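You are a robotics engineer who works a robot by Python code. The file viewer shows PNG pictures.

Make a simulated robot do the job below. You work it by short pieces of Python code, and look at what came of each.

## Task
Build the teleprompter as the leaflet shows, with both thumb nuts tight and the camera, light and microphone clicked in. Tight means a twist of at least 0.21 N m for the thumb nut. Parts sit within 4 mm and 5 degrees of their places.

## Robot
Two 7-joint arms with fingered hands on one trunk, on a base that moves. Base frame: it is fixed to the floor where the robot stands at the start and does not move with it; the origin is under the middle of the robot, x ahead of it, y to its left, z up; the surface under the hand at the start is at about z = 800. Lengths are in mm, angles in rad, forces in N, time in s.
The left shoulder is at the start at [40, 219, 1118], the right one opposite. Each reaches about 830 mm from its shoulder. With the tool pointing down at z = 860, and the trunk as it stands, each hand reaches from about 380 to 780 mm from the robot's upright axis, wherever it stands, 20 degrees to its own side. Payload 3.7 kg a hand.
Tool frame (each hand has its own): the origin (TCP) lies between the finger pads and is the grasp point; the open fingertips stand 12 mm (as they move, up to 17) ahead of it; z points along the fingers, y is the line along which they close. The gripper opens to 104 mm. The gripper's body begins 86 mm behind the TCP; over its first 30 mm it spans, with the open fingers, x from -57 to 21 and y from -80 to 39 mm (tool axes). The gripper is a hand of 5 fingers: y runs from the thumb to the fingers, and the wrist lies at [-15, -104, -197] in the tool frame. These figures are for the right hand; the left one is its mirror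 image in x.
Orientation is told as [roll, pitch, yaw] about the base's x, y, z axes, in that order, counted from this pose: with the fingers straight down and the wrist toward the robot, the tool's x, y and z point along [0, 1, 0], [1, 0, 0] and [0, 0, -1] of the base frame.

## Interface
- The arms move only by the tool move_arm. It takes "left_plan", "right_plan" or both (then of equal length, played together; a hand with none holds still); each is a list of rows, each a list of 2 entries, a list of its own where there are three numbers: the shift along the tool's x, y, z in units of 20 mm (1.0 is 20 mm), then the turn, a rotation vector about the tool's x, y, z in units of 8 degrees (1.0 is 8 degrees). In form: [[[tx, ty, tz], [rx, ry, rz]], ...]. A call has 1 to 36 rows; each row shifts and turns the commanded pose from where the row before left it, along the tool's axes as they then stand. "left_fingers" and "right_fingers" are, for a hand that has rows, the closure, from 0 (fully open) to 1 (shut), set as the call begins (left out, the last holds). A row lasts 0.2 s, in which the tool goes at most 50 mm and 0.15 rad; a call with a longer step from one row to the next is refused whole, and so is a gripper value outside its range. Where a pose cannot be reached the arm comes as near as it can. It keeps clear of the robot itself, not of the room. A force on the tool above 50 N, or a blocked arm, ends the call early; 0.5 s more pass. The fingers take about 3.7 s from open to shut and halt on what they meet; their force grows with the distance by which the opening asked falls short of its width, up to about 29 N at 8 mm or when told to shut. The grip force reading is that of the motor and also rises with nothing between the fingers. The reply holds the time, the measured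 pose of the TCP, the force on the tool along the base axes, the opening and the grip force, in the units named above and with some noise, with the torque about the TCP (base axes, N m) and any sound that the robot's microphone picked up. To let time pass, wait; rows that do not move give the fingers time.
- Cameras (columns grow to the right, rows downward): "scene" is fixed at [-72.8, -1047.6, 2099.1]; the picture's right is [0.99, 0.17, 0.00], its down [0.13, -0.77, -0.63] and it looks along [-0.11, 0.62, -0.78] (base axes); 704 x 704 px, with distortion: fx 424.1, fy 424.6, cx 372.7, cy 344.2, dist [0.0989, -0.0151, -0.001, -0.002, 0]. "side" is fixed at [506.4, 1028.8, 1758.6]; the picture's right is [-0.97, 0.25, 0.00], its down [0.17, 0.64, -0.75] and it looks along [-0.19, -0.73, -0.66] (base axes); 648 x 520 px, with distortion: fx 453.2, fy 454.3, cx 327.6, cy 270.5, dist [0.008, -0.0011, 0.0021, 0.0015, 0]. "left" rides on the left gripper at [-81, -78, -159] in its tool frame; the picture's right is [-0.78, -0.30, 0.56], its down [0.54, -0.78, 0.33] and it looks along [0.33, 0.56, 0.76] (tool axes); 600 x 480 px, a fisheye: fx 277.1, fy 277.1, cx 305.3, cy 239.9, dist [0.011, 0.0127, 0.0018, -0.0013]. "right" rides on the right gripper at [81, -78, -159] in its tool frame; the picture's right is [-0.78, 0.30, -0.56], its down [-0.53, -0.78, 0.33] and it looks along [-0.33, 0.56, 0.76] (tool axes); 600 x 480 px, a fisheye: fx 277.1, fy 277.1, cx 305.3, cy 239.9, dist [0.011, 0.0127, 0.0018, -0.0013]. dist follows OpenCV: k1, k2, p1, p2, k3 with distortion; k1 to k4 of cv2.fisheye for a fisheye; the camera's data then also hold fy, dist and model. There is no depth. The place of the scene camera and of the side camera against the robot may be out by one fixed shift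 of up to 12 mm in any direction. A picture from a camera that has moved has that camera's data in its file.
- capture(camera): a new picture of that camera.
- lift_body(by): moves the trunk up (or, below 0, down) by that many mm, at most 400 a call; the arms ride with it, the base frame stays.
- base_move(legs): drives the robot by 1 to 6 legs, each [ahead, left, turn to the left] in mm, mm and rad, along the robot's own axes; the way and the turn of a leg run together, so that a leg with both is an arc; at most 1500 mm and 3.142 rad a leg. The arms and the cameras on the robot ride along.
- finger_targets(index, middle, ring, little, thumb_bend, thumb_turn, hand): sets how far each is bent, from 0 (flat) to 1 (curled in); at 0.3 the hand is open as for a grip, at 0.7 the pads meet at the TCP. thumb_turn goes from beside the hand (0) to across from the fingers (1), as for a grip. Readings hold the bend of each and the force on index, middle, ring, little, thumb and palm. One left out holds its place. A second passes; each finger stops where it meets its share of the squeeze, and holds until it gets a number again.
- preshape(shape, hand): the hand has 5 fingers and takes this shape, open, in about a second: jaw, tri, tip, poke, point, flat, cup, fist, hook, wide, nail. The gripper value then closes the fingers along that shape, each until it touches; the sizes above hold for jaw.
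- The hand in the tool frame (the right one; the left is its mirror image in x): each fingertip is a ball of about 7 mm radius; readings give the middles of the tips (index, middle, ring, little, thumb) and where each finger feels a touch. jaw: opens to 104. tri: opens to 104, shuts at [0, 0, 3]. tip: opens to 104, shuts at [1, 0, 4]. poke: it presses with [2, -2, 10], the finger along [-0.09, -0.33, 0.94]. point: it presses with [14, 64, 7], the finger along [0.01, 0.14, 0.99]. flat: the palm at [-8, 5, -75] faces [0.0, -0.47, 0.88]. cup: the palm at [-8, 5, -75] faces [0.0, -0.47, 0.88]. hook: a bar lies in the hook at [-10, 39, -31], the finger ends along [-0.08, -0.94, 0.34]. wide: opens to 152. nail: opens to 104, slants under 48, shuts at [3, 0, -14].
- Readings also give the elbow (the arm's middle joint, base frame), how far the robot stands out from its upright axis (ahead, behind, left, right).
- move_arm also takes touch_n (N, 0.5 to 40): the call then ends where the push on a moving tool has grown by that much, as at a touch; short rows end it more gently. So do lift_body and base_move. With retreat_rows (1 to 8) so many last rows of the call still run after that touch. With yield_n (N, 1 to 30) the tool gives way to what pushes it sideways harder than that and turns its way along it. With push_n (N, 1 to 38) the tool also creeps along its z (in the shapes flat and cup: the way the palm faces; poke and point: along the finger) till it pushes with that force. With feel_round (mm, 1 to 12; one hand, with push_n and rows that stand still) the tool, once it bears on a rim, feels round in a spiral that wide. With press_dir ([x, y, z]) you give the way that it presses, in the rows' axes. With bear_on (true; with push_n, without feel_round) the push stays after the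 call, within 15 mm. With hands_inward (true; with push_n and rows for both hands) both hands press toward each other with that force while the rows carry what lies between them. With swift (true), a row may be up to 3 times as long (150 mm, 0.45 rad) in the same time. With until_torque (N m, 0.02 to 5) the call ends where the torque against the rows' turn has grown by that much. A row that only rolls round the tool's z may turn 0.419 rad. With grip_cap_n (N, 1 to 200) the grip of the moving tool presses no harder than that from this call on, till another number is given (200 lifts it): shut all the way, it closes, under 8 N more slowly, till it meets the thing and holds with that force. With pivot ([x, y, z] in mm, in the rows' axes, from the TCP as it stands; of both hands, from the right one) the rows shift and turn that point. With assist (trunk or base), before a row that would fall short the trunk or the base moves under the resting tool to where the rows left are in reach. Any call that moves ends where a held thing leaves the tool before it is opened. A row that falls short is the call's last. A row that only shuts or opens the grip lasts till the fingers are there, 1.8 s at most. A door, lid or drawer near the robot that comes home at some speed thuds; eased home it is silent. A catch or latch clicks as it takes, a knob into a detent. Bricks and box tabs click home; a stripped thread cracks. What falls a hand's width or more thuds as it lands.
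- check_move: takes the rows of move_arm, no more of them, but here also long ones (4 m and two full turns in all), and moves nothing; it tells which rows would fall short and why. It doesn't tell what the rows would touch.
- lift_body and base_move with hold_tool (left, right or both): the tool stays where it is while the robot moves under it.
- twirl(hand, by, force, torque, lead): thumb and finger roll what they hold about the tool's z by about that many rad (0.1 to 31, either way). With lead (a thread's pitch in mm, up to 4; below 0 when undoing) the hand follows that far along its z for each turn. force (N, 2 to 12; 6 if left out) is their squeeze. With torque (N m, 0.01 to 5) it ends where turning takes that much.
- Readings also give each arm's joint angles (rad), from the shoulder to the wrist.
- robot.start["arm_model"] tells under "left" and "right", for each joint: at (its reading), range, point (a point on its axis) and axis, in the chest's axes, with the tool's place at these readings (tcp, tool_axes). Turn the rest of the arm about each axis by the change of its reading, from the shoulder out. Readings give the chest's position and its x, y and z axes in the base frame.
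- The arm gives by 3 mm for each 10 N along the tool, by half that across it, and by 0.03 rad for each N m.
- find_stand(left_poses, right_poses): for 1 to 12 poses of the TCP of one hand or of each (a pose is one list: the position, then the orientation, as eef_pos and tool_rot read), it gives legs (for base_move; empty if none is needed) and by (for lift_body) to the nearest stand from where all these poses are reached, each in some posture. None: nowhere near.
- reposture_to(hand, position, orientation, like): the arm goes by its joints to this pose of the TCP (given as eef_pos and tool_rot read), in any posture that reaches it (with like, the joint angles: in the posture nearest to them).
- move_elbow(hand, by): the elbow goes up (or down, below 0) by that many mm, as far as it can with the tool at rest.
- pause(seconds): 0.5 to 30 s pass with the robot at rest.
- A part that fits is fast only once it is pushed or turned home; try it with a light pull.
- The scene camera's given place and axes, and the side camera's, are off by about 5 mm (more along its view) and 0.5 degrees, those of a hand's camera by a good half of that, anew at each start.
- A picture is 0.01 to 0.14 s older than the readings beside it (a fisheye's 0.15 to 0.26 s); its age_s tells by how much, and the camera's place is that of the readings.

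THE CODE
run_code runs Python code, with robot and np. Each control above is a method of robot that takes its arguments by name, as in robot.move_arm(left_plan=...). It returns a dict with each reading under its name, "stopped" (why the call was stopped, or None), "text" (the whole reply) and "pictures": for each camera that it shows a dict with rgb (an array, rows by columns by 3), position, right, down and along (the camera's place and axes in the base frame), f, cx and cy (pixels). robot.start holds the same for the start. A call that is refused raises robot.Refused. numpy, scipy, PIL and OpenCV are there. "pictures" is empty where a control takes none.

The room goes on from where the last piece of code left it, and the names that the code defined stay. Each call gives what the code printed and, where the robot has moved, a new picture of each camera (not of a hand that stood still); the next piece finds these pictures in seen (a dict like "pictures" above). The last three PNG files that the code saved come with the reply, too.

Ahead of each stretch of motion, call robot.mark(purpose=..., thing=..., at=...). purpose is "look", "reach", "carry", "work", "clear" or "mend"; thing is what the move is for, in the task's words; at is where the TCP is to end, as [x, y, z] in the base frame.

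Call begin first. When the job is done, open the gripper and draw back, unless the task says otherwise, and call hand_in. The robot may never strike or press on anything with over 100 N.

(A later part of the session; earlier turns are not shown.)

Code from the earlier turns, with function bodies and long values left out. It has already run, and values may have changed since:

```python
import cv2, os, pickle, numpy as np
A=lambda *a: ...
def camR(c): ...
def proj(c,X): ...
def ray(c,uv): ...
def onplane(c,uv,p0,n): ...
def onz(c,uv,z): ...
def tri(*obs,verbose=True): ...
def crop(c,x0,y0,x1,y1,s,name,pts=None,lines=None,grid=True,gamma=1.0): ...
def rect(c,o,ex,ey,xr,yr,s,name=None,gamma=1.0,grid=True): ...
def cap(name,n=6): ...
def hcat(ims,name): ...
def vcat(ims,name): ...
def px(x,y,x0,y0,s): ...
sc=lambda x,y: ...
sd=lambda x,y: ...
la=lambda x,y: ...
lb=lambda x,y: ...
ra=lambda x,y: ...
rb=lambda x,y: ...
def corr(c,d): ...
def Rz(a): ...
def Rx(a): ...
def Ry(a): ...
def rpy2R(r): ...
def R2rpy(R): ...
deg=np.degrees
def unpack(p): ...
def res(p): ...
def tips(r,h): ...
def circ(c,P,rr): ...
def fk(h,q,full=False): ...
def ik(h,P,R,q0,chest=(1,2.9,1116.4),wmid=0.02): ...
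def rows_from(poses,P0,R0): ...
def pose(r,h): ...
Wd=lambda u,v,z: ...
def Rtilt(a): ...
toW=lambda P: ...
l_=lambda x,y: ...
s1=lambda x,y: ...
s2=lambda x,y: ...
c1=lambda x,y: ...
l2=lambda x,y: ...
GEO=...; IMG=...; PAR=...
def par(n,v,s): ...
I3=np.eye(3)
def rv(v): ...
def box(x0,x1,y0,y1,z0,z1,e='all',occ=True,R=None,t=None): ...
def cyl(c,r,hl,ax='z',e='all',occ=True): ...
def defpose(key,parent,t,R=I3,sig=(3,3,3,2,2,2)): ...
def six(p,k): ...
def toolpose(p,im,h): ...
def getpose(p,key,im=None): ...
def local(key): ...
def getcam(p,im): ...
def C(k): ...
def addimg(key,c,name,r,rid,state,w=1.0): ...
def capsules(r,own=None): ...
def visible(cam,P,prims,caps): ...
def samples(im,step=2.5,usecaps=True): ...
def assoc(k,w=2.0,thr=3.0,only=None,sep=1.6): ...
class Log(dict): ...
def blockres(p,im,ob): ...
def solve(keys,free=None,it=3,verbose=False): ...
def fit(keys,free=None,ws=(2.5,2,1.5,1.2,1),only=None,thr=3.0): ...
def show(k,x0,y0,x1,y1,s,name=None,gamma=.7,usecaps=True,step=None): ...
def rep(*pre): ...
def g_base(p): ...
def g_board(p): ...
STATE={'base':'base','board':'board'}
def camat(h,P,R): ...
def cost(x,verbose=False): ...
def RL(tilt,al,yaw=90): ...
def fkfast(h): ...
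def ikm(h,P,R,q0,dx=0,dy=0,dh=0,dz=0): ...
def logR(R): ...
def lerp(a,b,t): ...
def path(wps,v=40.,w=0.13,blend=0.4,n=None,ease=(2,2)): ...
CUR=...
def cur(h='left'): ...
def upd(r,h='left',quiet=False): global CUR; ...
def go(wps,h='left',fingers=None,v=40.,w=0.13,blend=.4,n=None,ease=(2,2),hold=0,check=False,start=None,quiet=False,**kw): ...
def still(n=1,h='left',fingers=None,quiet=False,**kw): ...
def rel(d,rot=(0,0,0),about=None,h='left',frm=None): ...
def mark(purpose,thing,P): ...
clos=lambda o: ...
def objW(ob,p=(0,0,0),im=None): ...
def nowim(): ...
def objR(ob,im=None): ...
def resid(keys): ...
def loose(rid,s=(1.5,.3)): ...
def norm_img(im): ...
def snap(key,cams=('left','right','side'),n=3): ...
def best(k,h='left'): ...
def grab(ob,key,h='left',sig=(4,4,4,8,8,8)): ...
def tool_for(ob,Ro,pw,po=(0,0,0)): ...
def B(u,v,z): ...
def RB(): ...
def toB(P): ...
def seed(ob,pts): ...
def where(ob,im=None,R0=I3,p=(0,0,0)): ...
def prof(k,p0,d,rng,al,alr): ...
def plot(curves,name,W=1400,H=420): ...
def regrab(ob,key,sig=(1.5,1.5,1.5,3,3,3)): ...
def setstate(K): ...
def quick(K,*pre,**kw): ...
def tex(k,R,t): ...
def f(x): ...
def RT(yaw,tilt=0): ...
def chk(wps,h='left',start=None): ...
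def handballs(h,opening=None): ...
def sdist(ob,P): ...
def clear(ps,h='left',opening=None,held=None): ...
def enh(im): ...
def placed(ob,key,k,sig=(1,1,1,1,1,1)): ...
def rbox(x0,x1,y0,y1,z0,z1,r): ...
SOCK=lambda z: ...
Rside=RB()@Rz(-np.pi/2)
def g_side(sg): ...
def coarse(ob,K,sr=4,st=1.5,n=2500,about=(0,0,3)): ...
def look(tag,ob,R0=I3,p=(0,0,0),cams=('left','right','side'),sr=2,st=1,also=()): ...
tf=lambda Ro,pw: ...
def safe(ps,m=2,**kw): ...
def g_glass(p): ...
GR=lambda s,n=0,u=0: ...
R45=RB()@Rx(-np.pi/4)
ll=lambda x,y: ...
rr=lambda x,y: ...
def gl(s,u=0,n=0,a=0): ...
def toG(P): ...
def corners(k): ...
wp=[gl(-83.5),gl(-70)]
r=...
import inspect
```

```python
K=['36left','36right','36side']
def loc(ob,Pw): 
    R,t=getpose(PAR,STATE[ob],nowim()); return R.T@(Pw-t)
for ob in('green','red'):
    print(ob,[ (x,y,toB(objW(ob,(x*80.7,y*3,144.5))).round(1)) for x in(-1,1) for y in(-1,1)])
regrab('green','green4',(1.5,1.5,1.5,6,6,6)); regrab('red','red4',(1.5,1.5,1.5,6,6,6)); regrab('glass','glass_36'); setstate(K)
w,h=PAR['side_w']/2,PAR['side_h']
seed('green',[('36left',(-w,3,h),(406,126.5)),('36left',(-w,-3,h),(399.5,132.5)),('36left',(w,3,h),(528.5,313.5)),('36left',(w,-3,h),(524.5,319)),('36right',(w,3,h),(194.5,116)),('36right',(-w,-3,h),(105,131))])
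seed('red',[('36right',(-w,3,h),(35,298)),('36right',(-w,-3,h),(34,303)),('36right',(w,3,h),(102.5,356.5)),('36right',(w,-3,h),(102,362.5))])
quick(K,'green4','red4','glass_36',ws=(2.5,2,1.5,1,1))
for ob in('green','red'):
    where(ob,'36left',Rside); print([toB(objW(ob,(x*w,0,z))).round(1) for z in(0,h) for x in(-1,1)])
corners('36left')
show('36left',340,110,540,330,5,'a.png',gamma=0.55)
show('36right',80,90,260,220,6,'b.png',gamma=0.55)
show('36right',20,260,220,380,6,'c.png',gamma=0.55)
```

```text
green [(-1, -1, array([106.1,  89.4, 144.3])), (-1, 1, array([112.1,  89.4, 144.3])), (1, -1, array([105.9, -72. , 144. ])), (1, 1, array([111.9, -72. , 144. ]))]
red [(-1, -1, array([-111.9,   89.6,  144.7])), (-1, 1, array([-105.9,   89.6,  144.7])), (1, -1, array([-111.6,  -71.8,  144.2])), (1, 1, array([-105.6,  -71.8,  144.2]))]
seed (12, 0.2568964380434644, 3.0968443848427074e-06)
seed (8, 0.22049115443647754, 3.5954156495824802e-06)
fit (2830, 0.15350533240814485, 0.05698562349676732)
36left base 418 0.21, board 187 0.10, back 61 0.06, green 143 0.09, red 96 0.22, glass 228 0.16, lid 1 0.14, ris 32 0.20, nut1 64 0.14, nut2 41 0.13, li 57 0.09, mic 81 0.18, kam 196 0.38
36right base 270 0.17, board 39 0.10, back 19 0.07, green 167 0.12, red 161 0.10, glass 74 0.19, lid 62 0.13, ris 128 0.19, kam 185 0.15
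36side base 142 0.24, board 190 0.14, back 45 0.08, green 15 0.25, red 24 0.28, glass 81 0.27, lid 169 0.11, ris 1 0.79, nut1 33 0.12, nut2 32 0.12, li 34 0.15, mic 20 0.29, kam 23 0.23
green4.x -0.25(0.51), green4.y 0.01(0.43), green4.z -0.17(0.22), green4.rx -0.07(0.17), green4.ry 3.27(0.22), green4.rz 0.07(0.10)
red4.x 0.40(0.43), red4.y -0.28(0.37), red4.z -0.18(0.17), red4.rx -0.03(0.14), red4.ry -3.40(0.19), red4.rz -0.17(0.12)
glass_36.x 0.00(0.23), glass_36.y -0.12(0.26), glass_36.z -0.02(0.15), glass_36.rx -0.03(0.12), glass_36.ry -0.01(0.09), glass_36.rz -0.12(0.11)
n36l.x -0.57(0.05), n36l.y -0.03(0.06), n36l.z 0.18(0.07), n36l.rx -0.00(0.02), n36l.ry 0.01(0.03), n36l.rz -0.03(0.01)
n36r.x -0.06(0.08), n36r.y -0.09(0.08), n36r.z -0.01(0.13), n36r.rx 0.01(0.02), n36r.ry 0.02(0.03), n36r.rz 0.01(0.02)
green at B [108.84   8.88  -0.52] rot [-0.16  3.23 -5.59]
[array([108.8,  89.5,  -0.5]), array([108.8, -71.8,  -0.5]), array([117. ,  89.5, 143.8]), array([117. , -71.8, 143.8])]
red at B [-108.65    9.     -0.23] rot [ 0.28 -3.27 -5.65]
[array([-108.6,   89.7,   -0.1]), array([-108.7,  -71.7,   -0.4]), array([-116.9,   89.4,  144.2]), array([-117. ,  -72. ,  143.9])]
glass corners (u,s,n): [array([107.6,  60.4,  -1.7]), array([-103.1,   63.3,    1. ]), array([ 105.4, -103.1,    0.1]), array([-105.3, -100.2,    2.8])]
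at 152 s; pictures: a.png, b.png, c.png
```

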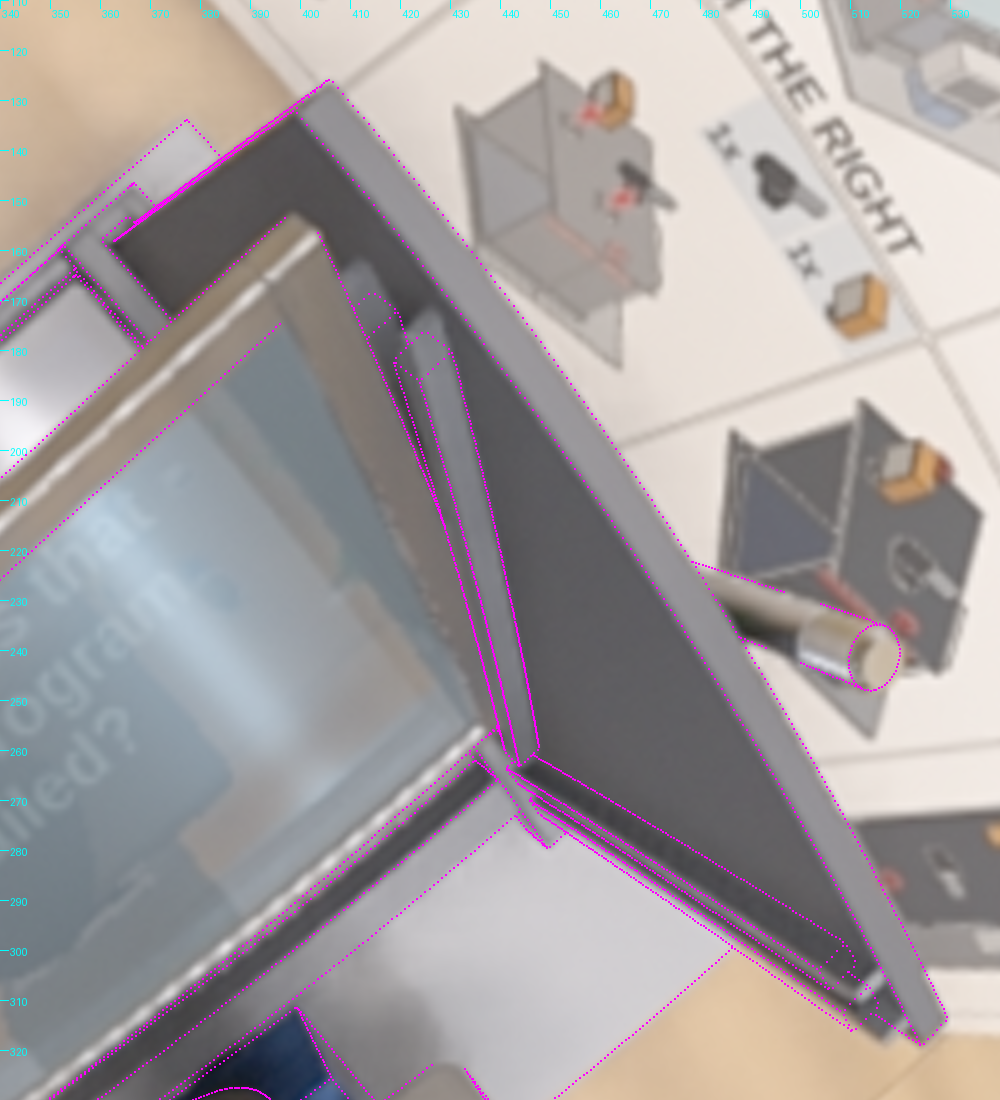

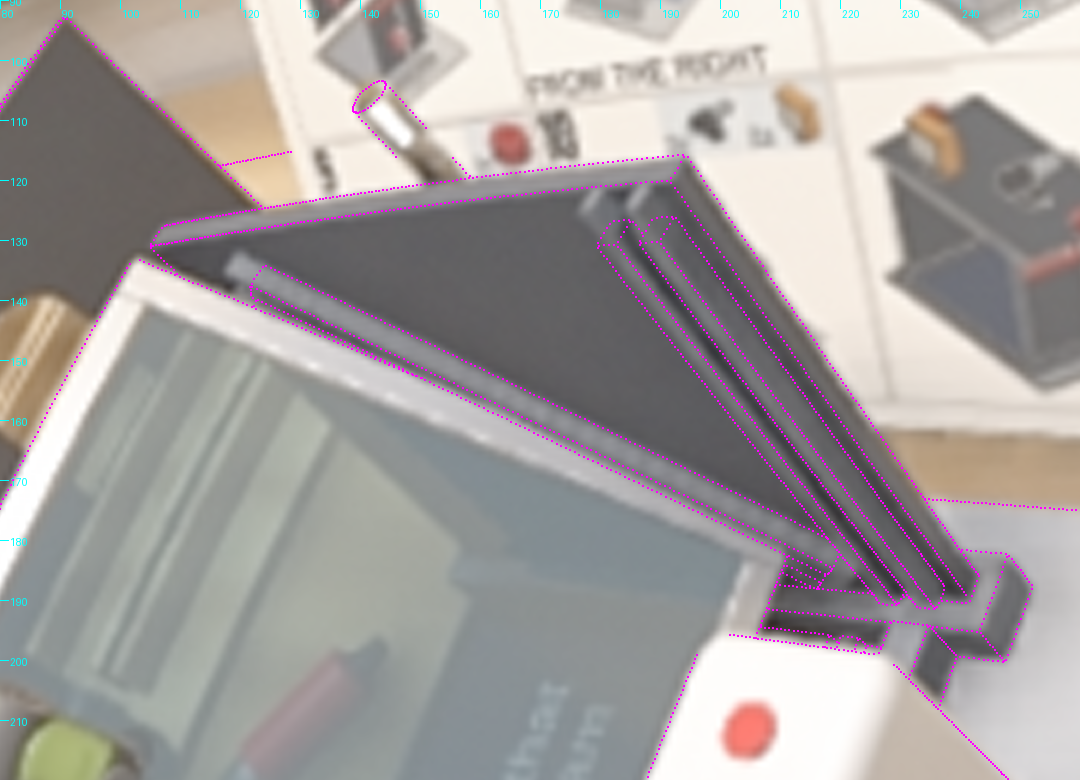

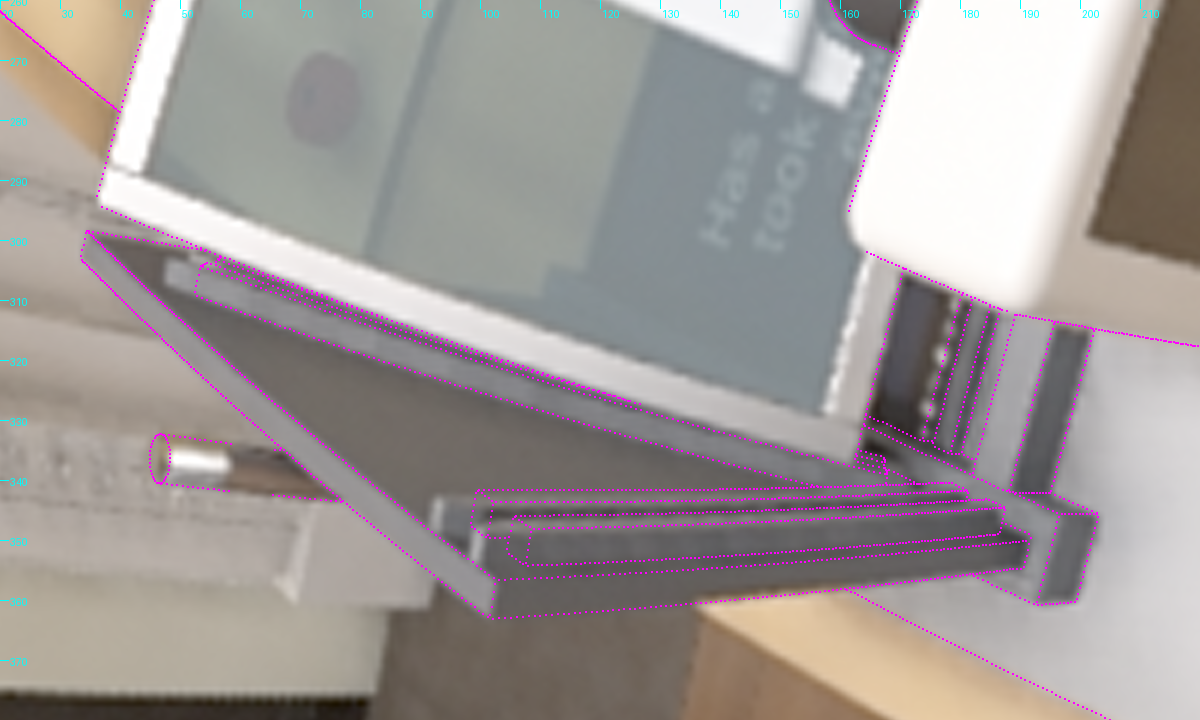

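```python
print(proj(C('36side'),A([objW('lid',(0,0,80))])))
c=proj(C('36side'),A([objW('lid',(0,0,80))]))[0].astype(int)
crop(C('36side'),c[0]-90,c[1]-60,c[0]+90,c[1]+60,6,'a.png',gamma=0.5)
crop(C('36right'),270,30,370,170,8,'b.png',gamma=1.0,grid=False)
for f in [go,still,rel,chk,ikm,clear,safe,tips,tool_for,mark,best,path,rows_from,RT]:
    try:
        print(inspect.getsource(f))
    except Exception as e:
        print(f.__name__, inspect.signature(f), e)
```

```text
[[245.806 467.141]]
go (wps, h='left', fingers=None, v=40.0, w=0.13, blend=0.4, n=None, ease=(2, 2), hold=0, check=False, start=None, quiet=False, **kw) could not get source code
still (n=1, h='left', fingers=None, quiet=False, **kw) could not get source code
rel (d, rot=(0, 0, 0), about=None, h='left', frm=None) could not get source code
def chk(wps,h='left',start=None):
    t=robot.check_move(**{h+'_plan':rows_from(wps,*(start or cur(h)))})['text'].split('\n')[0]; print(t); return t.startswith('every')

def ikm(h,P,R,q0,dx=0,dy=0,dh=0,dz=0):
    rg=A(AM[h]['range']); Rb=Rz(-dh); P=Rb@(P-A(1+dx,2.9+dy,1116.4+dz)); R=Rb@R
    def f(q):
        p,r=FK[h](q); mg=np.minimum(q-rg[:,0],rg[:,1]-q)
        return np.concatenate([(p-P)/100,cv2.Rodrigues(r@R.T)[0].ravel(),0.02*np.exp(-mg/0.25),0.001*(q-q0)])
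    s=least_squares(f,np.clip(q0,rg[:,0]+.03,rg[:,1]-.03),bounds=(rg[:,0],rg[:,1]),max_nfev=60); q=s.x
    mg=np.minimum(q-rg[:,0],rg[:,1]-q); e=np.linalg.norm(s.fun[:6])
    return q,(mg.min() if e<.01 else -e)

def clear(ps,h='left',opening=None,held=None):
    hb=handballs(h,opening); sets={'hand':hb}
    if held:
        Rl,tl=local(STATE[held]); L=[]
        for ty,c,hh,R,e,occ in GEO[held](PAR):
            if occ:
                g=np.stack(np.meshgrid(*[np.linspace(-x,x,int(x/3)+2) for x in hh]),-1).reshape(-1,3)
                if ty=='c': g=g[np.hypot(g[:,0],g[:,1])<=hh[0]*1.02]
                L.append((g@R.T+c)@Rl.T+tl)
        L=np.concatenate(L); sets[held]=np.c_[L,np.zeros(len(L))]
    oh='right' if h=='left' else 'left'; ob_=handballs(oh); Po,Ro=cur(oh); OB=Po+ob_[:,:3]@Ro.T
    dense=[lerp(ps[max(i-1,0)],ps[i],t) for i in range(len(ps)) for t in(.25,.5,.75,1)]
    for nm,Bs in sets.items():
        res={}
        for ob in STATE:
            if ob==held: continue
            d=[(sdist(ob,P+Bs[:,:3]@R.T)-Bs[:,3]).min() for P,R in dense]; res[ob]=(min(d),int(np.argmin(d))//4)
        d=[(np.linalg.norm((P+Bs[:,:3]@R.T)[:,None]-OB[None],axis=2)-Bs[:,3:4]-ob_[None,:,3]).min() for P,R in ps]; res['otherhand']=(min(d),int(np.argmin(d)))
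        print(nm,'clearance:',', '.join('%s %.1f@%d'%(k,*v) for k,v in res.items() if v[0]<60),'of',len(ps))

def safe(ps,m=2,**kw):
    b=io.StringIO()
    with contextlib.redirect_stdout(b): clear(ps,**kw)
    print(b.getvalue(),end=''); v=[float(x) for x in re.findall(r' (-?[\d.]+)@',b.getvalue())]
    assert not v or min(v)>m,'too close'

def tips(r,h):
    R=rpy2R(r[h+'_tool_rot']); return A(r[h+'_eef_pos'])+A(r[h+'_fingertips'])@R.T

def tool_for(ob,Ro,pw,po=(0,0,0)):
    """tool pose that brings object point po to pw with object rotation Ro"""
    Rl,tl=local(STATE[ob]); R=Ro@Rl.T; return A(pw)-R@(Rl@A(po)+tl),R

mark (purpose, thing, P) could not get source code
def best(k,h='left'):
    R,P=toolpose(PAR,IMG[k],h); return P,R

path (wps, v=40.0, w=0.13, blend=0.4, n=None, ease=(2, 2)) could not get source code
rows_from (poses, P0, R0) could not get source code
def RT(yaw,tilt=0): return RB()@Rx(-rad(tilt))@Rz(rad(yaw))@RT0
at 152 s; pictures: a.png, b.png
```

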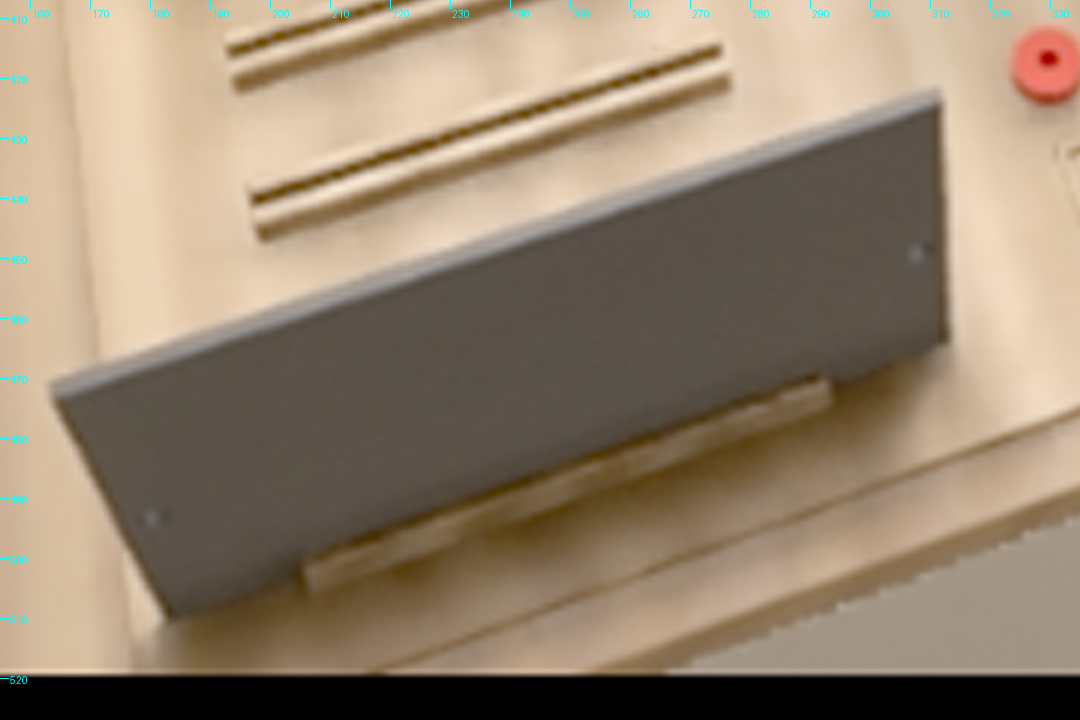

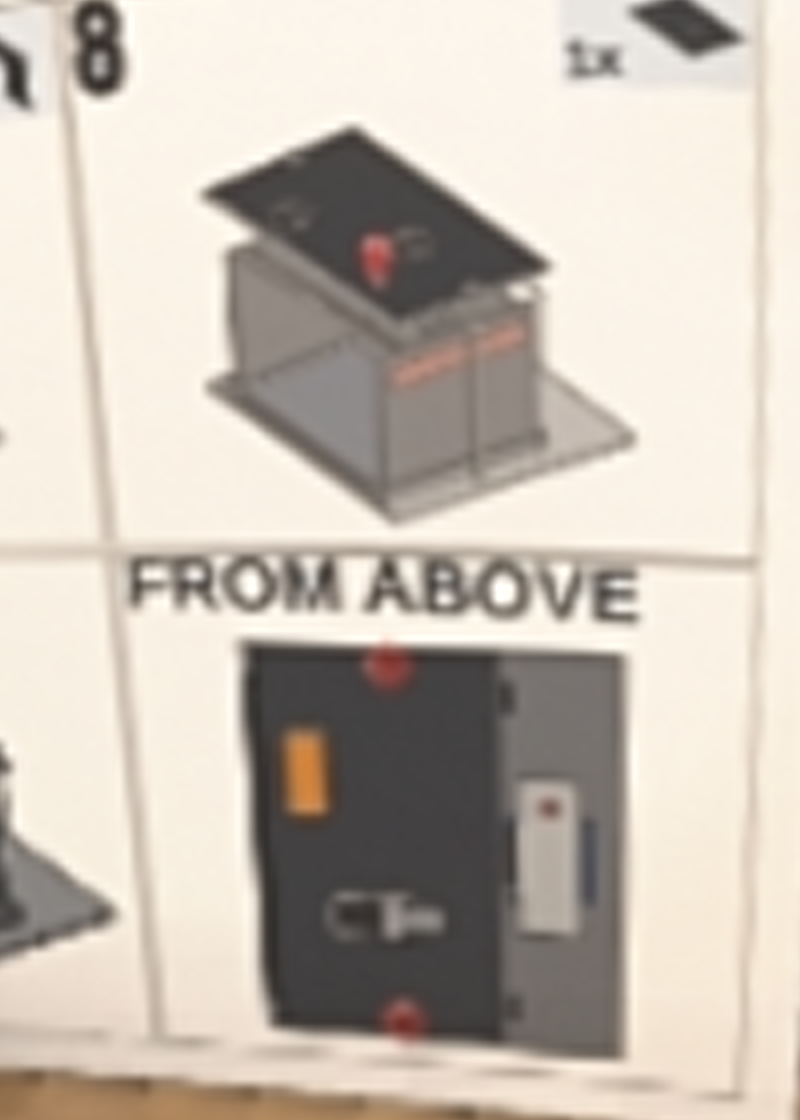

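```python
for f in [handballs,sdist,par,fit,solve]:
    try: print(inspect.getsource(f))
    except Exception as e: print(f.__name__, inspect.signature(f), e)
print([k for k in IMG][-24:])
print({k:v for k,v in CUR.items() if k not in('pictures','text')})
for k in ['32left','33left','34left','35left','36left']:
    if k in IMG:
        R,t=getpose(PAR,IMG[k]['state']['glass'],IMG[k]); print(k,[toG(R@A(x*PAR['glass_w']/2,0,z)+t).round(1) for z in(0,PAR['glass_h']) for x in(1,-1)], [x.round(2) for x in local(IMG[k]['state']['glass'])][1], deg(logR(local(IMG[k]['state']['glass'])[0]@local('glass_36')[0].T)).round(2))
```

```text
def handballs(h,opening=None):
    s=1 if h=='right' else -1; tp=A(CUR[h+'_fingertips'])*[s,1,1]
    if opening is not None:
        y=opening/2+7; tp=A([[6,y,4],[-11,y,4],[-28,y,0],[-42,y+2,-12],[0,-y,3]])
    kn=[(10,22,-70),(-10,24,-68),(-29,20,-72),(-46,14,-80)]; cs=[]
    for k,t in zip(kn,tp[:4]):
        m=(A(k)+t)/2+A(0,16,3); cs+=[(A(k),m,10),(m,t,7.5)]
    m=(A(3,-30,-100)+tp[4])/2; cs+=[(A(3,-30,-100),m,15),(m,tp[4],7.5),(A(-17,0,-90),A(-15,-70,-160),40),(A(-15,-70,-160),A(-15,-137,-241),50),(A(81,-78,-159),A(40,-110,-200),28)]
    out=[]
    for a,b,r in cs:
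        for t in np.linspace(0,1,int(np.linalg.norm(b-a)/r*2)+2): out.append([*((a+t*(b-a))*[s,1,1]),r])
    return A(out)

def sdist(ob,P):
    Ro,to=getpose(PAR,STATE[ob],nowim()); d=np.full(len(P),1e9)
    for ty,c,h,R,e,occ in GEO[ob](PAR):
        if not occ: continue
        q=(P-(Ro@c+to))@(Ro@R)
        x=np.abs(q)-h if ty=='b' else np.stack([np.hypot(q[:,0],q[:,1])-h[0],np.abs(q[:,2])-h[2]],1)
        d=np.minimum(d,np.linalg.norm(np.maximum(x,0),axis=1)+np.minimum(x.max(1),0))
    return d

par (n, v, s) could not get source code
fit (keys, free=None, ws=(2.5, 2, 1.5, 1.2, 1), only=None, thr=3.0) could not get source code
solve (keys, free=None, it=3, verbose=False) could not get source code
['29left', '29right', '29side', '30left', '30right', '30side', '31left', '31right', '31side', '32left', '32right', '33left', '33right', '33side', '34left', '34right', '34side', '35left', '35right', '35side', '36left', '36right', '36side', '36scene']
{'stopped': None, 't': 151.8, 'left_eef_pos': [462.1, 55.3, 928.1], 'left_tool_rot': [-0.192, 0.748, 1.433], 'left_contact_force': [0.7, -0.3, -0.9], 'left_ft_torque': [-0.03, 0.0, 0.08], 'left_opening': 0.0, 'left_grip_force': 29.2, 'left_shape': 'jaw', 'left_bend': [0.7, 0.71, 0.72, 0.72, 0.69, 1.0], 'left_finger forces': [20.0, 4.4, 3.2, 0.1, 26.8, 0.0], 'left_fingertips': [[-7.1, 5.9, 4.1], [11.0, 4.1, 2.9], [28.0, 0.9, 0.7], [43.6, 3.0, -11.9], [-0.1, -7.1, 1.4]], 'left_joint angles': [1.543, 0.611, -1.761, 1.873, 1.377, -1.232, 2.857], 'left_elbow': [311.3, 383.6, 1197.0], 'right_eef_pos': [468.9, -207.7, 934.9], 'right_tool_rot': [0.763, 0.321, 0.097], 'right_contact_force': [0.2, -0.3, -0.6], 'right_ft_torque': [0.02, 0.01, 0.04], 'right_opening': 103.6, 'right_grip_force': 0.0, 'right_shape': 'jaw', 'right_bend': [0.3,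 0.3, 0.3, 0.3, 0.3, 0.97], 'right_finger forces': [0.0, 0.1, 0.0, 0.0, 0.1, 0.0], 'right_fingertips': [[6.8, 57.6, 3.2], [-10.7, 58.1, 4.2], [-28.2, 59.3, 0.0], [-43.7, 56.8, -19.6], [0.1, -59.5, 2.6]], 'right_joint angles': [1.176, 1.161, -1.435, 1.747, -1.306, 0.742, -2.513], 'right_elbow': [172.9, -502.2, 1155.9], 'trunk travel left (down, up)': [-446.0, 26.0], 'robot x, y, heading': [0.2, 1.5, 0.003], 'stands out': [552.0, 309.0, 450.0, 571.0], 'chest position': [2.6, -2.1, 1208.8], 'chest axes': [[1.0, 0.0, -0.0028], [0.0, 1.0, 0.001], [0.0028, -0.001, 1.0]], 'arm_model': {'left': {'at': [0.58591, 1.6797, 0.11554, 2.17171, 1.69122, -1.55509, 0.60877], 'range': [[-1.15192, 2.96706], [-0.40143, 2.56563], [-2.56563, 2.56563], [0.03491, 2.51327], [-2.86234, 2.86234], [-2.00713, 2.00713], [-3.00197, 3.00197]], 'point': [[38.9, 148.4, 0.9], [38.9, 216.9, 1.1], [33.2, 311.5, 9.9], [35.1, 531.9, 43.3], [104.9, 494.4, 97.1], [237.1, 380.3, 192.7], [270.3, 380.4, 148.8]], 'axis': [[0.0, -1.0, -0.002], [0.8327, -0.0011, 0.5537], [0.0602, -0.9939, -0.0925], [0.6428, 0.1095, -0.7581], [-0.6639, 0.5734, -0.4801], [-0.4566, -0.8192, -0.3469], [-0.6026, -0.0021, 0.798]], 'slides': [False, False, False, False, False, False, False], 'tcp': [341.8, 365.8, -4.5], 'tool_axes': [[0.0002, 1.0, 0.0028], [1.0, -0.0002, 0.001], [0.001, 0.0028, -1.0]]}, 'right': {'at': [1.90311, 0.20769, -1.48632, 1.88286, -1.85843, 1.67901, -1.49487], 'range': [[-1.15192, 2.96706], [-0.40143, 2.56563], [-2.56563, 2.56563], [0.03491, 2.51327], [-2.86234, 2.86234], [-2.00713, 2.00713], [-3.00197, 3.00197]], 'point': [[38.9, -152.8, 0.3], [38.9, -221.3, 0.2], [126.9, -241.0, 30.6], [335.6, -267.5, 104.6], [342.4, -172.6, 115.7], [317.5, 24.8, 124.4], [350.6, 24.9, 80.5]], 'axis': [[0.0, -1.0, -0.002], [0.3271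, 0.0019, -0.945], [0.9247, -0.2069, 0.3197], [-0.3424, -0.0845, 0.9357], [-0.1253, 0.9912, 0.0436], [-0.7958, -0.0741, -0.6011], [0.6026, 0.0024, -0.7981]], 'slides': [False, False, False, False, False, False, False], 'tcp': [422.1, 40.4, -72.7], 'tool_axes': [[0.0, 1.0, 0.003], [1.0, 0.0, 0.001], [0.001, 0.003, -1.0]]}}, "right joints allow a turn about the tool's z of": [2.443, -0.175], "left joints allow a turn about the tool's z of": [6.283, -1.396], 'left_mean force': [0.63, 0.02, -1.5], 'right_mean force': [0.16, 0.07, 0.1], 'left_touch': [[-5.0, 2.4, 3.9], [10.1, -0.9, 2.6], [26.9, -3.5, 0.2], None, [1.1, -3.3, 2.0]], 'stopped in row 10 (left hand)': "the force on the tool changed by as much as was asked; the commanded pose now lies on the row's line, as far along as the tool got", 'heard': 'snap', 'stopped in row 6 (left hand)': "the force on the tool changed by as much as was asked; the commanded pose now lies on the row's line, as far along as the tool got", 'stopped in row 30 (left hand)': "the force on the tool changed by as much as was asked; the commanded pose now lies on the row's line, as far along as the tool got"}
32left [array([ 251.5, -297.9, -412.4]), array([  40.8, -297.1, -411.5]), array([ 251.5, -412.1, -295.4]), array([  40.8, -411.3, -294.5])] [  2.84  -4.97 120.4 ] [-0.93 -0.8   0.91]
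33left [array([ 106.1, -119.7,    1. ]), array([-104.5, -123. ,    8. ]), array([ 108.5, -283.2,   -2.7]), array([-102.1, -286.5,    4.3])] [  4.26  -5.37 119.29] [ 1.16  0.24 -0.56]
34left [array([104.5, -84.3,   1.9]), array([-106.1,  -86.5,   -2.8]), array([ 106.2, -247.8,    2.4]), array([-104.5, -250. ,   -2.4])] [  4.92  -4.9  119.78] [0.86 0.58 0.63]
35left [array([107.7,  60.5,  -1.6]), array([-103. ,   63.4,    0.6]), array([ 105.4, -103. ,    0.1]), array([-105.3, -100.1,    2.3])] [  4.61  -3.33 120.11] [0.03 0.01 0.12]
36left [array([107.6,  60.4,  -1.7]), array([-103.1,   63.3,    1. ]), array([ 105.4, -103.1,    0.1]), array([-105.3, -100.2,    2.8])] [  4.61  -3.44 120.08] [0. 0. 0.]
at 152 s; pictures: none, as the robot has not moved
```

```python
w1=gl(61.5,0,-0.4); w2=gl(72,0,-0.4)
mark('carry','glass',w2[0])
r=go([w1,w2],v=2.0,w=0.01,blend=0.3,ease=(1,1),start=best('36left'),touch_n=3)
r=robot.pause(seconds=0.5); upd(r,'left')
K=look('37','glass',R45 if 0 else I3,sr=0,also=()); corners('37left')
print(CUR['left_mean force'],CUR['left_ft_torque'])
show('37left',150,100,550,480,2.5,'a.png',gamma=0.55); show('37right',0,80,300,400,3,'b.png',gamma=0.55)
```

```text
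left t 153.3 W [  4.7  47.6 926.6] rot [-0.194, 0.754, 1.418] F [1.  0.1 0.5] T [0.04 0.03 0.07] open 0.0 grip 28.8 ff [20.2, 4.3, 2.6, 0.0, 27.4, 0.1] 
   q [1.538, 0.618, -1.758, 1.871, 1.379, -1.223, 2.834] chest [2.4, -2.0, 1208.8] stop stopped in row 5 (left hand): the force on the tool changed by as much as was asked; the commanded pose now lies on the row's line, as far along as the tool got
    ['left_touch: [[-6.0, 1.6, 3.4], [10.2, -1.4, 3.3], [26.7, -4.3, -0.3], -, [1.4, -3.7, 2.1]]', "left joints allow a turn about the tool's z of: [6.283, -1.396]", "stopped in row 5 (left hand): the force on the tool changed by as much as was asked; the commanded pose now lies on the row's line, as far along as the tool got"]
left t 153.8 W [  4.6  47.7 926.6] rot [-0.195, 0.754, 1.418] F [ 2.6 -1.9  0.6] T [ 0.06 -0.03  0.1 ] open 0.0 grip 29.3 ff [19.9, 4.2, 2.5, 0.1, 27.3, 0.0] 
   q [1.538, 0.62, -1.758, 1.874, 1.377, -1.223, 2.836] chest [2.9, -2.3, 1208.8] stop None
    ['left_mean force: [1.55, -0.2, 0.27]', 'left_touch: [[-6.0, 2.5, 3.7], [10.9, -0.8, 2.6], [26.8, -4.0, 0.1], -, [1.6, -3.5, 3.1]]', 'right_mean force: [0.27, 0.09, -0.13]']
fit (2393, 0.14996439081461704, 0.015173275544051495)
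fit (2775, 0.1557126859225604, 0.04872282812201022)
37left base 404 0.20, board 183 0.11, back 63 0.06, green 146 0.12, red 99 0.20, glass 216 0.21, ris 30 0.19, nut1 65 0.10, nut2 41 0.10, li 57 0.10, mic 78 0.21, kam 198 0.37
37right base 275 0.16, board 39 0.07, back 19 0.05, green 167 0.12, red 163 0.12, glass 77 0.14, lid 61 0.16, ris 125 0.18, kam 182 0.15
37side base 142 0.24, board 190 0.14, back 45 0.08, green 15 0.27, red 24 0.30, glass 87 0.28, lid 169 0.11, ris 1 0.58, nut1 33 0.13, nut2 32 0.12, li 34 0.14, mic 20 0.29, kam 23 0.23
glass_37.x -1.17(0.22), glass_37.y 0.00(0.26), glass_37.z -0.05(0.14), glass_37.rx -0.04(0.13), glass_37.ry -0.54(0.09), glass_37.rz -0.51(0.11)
n37l.x 0.07(0.04), n37l.y 0.88(0.06), n37l.z 0.99(0.06), n37l.rx 0.06(0.02), n37l.ry 0.00(0.03), n37l.rz -0.04(0.01)
n37r.x -0.28(0.08), n37r.y -0.17(0.07), n37r.z -0.06(0.12), n37r.rx -0.01(0.02), n37r.ry 0.03(0.03), n37r.rz -0.00(0.02)
glass at B [  2.08 -36.07  32.61] rot [-44.87  -0.47   0.92]
glass corners (u,s,n): [array([107.4,  60.4,  -1.4]), array([-103.3,   63.2,    1. ]), array([ 105.2, -103.1,   -1. ]), array([-105.5, -100.3,    1.4])]
[1.55, -0.2, 0.27] [0.06, -0.02, 0.1]
at 154 s; pictures: scene, side, a.png, b.png
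```

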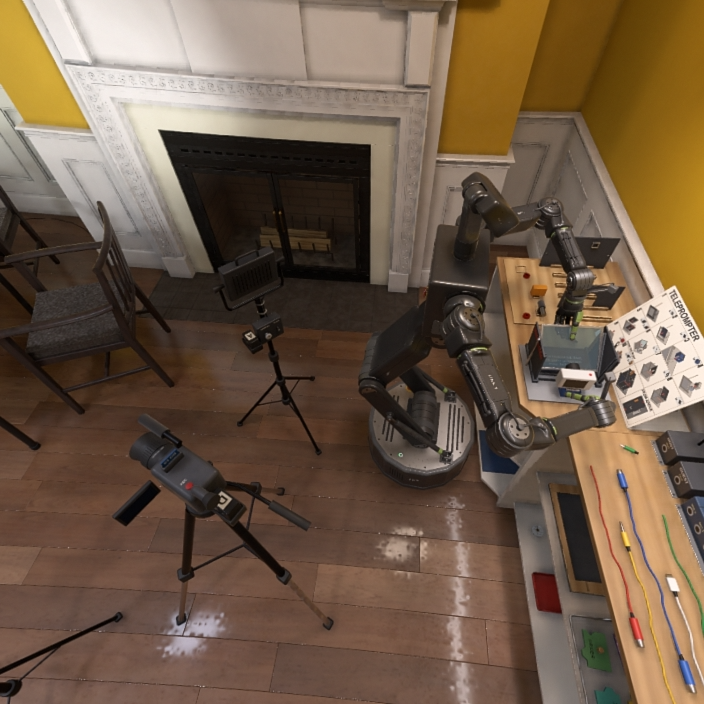

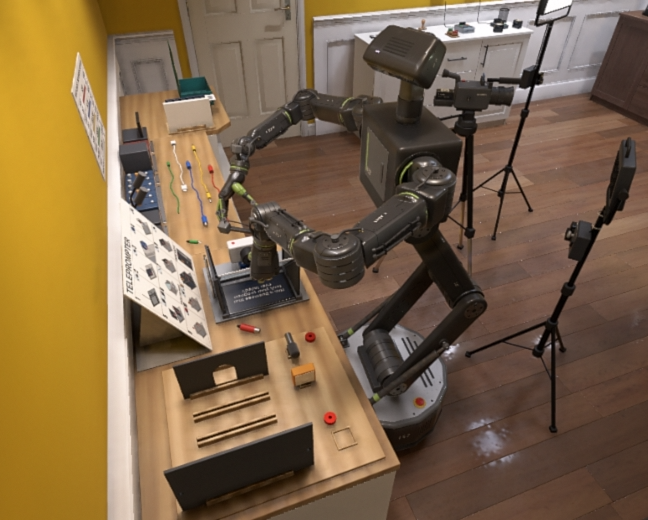

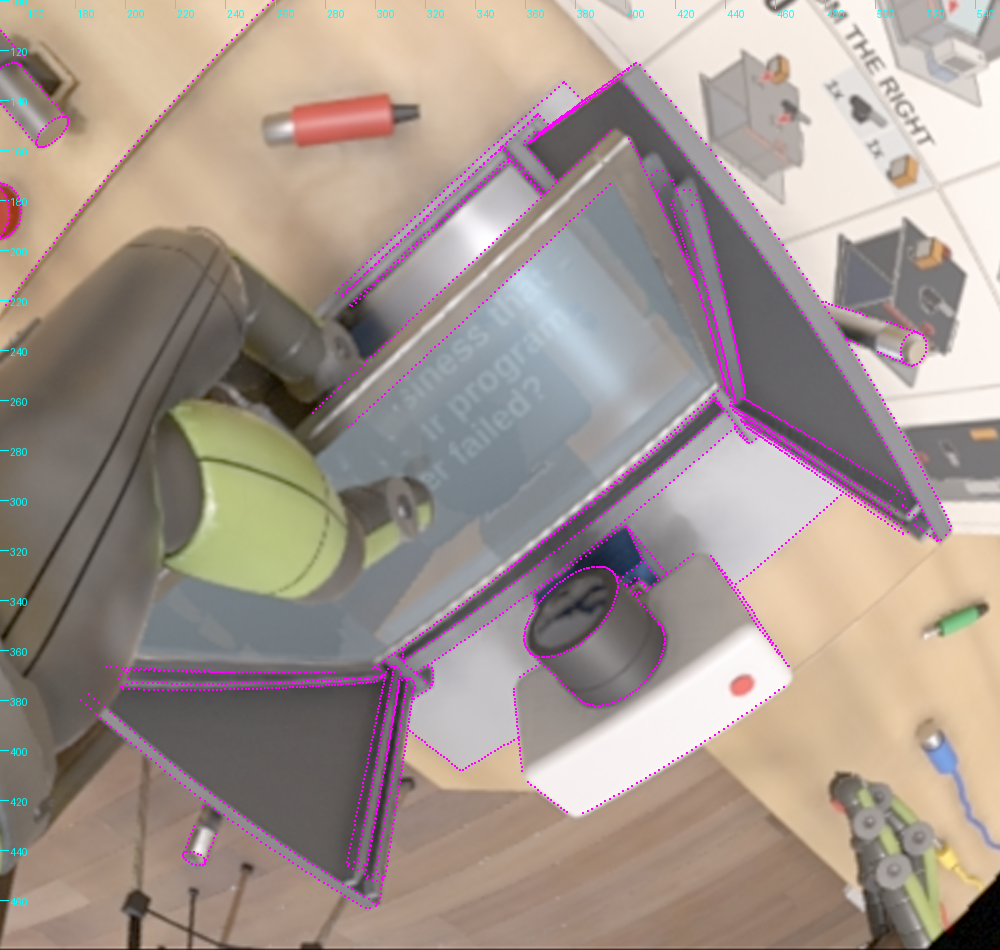

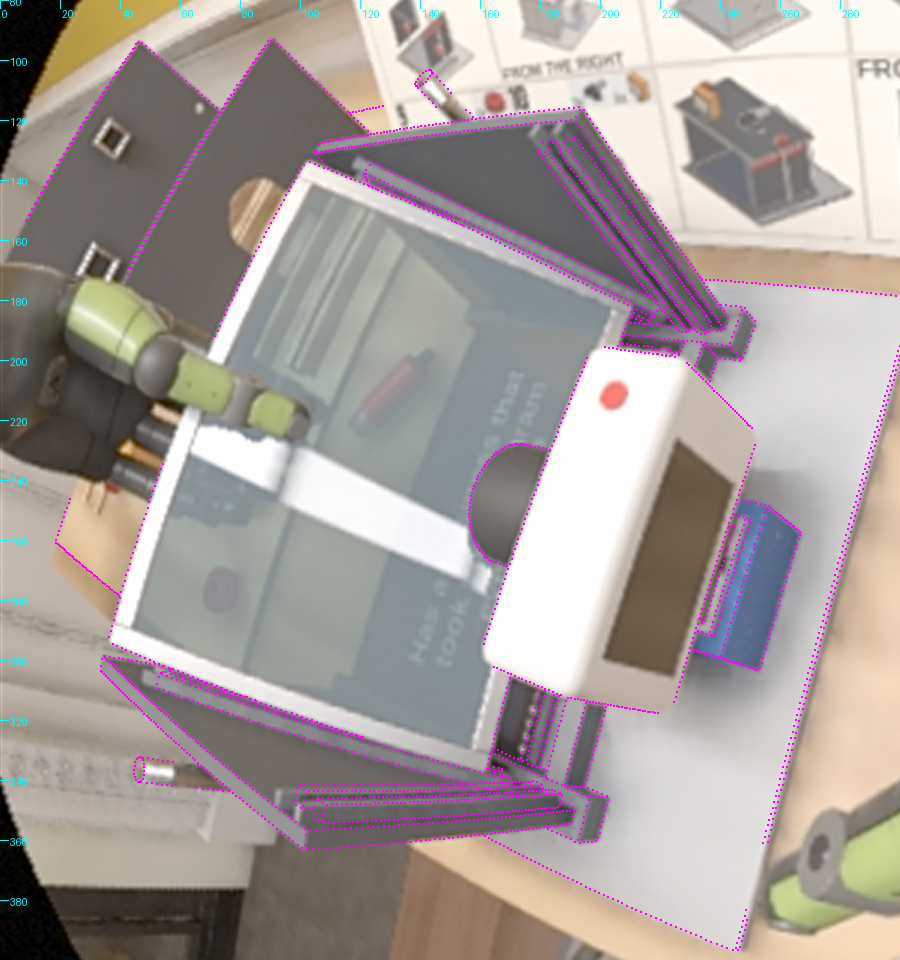

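```python
K=snap('38',('left','right'),n=8)
for k in K: IMG[k]['state']=dict(STATE)
quick(K,'glass_37',ws=(1.5,1,1)); corners('38left')
show('38left',250,340,330,400,12,'a.png',gamma=0.5)
crop(C('38left'),250,340,330,400,12,'b.png',gamma=0.5)
crop(C('38right'),120,305,200,365,12,'c.png',gamma=0.5)
```

```text
fit (2667, 0.14800151333132217, 0.04904916337427463)
38left base 404 0.19, board 182 0.11, back 62 0.05, green 146 0.12, red 99 0.19, glass 200 0.18, ris 30 0.20, nut1 65 0.09, nut2 41 0.10, li 57 0.08, mic 79 0.19, kam 198 0.37
38right base 275 0.16, board 40 0.07, back 19 0.05, green 166 0.12, red 159 0.11, glass 77 0.13, lid 61 0.16, ris 125 0.20, kam 182 0.15
glass_37.x -1.08(0.23), glass_37.y -0.24(0.29), glass_37.z -0.02(0.15), glass_37.rx 0.10(0.14), glass_37.ry -0.51(0.09), glass_37.rz -0.48(0.13)
n38l.x 0.07(0.04), n38l.y 0.88(0.06), n38l.z 0.99(0.06), n38l.rx 0.06(0.02), n38l.ry 0.00(0.03), n38l.rz -0.04(0.01)
n38r.x -0.28(0.08), n38r.y -0.16(0.07), n38r.z -0.06(0.12), n38r.rx -0.01(0.02), n38r.ry 0.03(0.03), n38r.rz -0.00(0.02)
glass corners (u,s,n): [array([107.3,  60.5,  -1.1]), array([-103.4,   63.1,    1.2]), array([ 105.3, -103. ,   -1.1]), array([-105.4, -100.4,    1.2])]
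at 154 s; pictures: a.png, b.png, c.png
```

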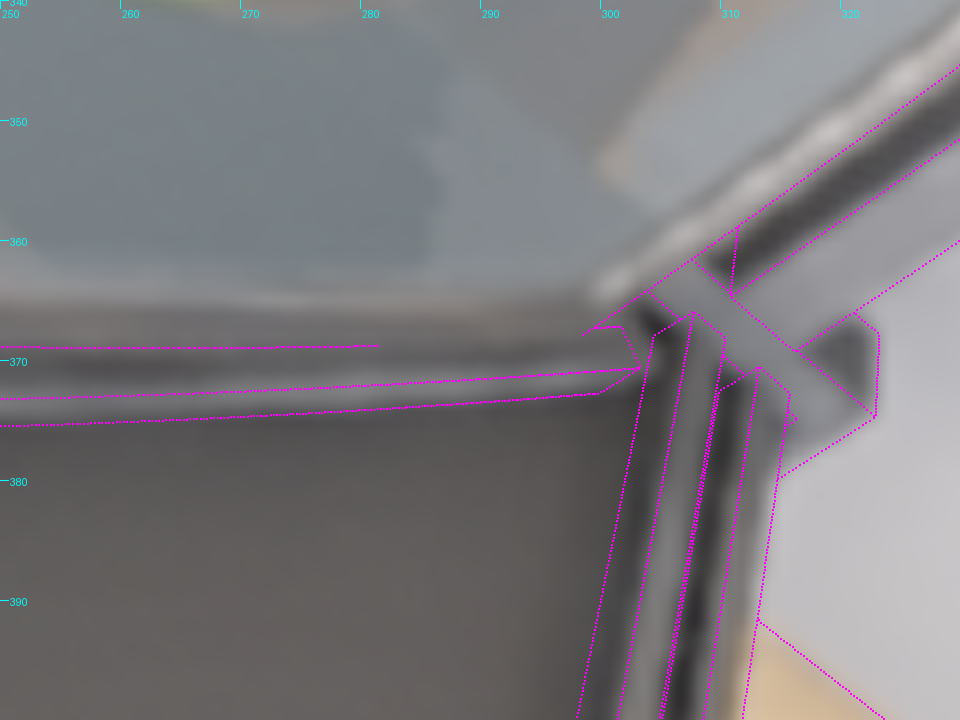

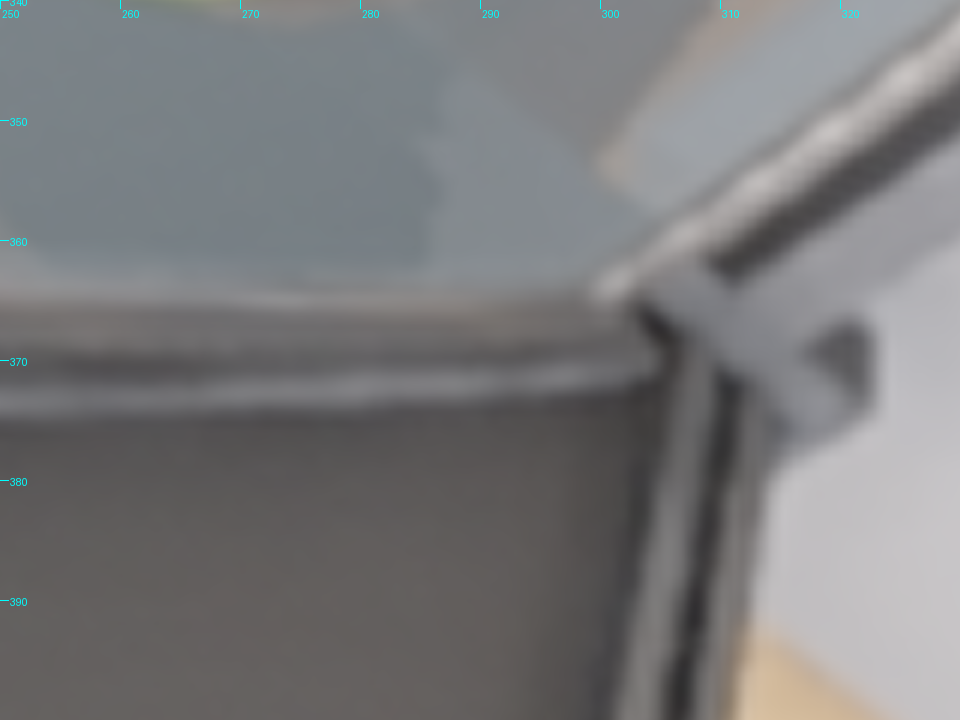

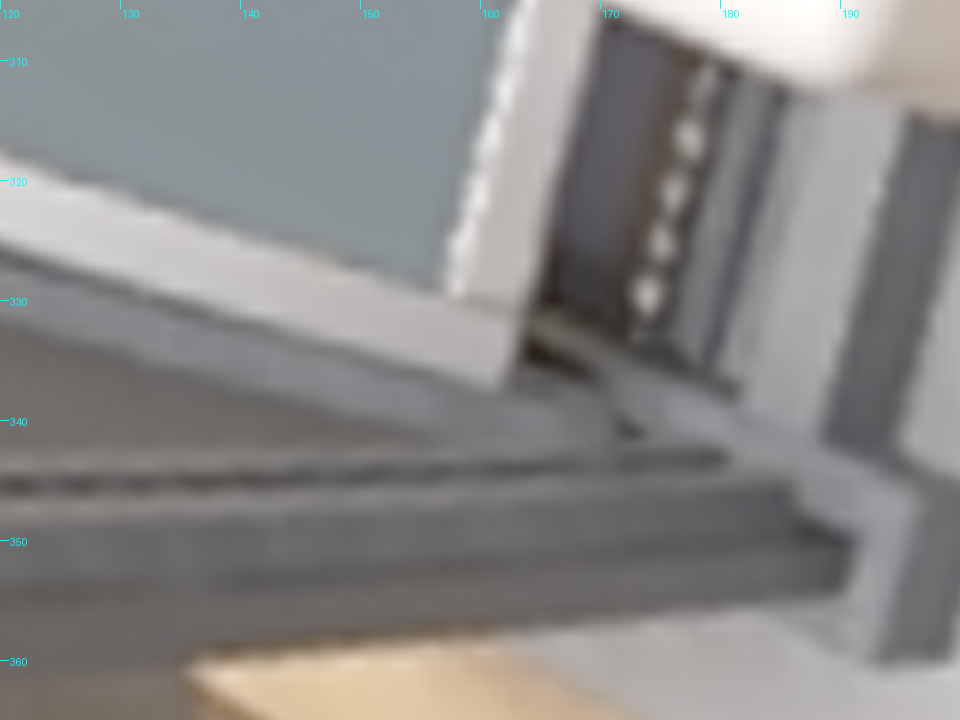

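```python
def corn(key,P,R):
    Rl,tl=local(key); return [toG(P+R@(Rl@A(x*PAR['glass_w']/2,0,z)+tl)).round(1) for z in(0,PAR['glass_h']) for x in(1,-1)]
Pb,Rb_=best('38left')
for key in['glass_33','glass_34','glass_36','glass_37']: print(key,corn(key,Pb,Rb_))
print(toG(Pb))
# rib fit
for n_,s_ in(('rib_h',1.),('rib_vx',1.),('rib_vg',1.),('rib_w',1.),('rib_dc',1.),('rib_dg',1.),('rib_da',.5)): par(n_,PAR[n_],s_)
RIBFIT=True
KK=['38left','38right','36left','36right','34left','34right','33left','33right','31left','31right','30right']
fit(KK,free=lambda k:k.startswith('rib_'),ws=(1.5,1.2,1,1)); rep('rib_')
print({k:round(v,2) for k,v in PAR.items() if k.startswith('rib_')})
show('38left',380,140,540,330,5,'a.png',gamma=0.5)
show('38right',20,260,220,380,6,'c.png',gamma=0.55)
```

```text
glass_33 [array([106.3,  61.5,   0.3]), array([-104.5,   60.7,    2.9]), array([ 106.9, -102. ,   -2.3]), array([-103.8, -102.8,    0.3])]
glass_34 [array([105.7,  62.5,   1.9]), array([-105. ,   60.6,    0.1]), array([ 107.2, -101. ,    0.4]), array([-103.5, -102.9,   -1.4])]
glass_36 [array([106.3,  61.5,  -0.7]), array([-104.4,   62.2,   -0.1]), array([ 105.7, -102.1,   -0.1]), array([-105.1, -101.3,    0.5])]
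glass_37 [array([107.3,  60.5,  -1.1]), array([-103.4,   63.1,    1.2]), array([ 105.3, -103. ,   -1.1]), array([-105.4, -100.4,    1.2])]
[  3.463 -58.338  -1.496]
fit (6322, 0.12118233603290715, 0.09000815540002623)
rib_h 5.03(0.05), rib_vx 68.68(0.06), rib_vg 2.22(0.08), rib_w 4.47(0.10), rib_dc 54.24(0.10), rib_dg 2.71(0.09), rib_da 45.00(0.08)
{'rib_h': np.float64(5.03), 'rib_vx': np.float64(68.68), 'rib_vg': np.float64(2.22), 'rib_w': np.float64(4.47), 'rib_dc': np.float64(54.24), 'rib_dg': np.float64(2.71), 'rib_da': np.float64(45.0)}
at 154 s; pictures: a.png, c.png
```

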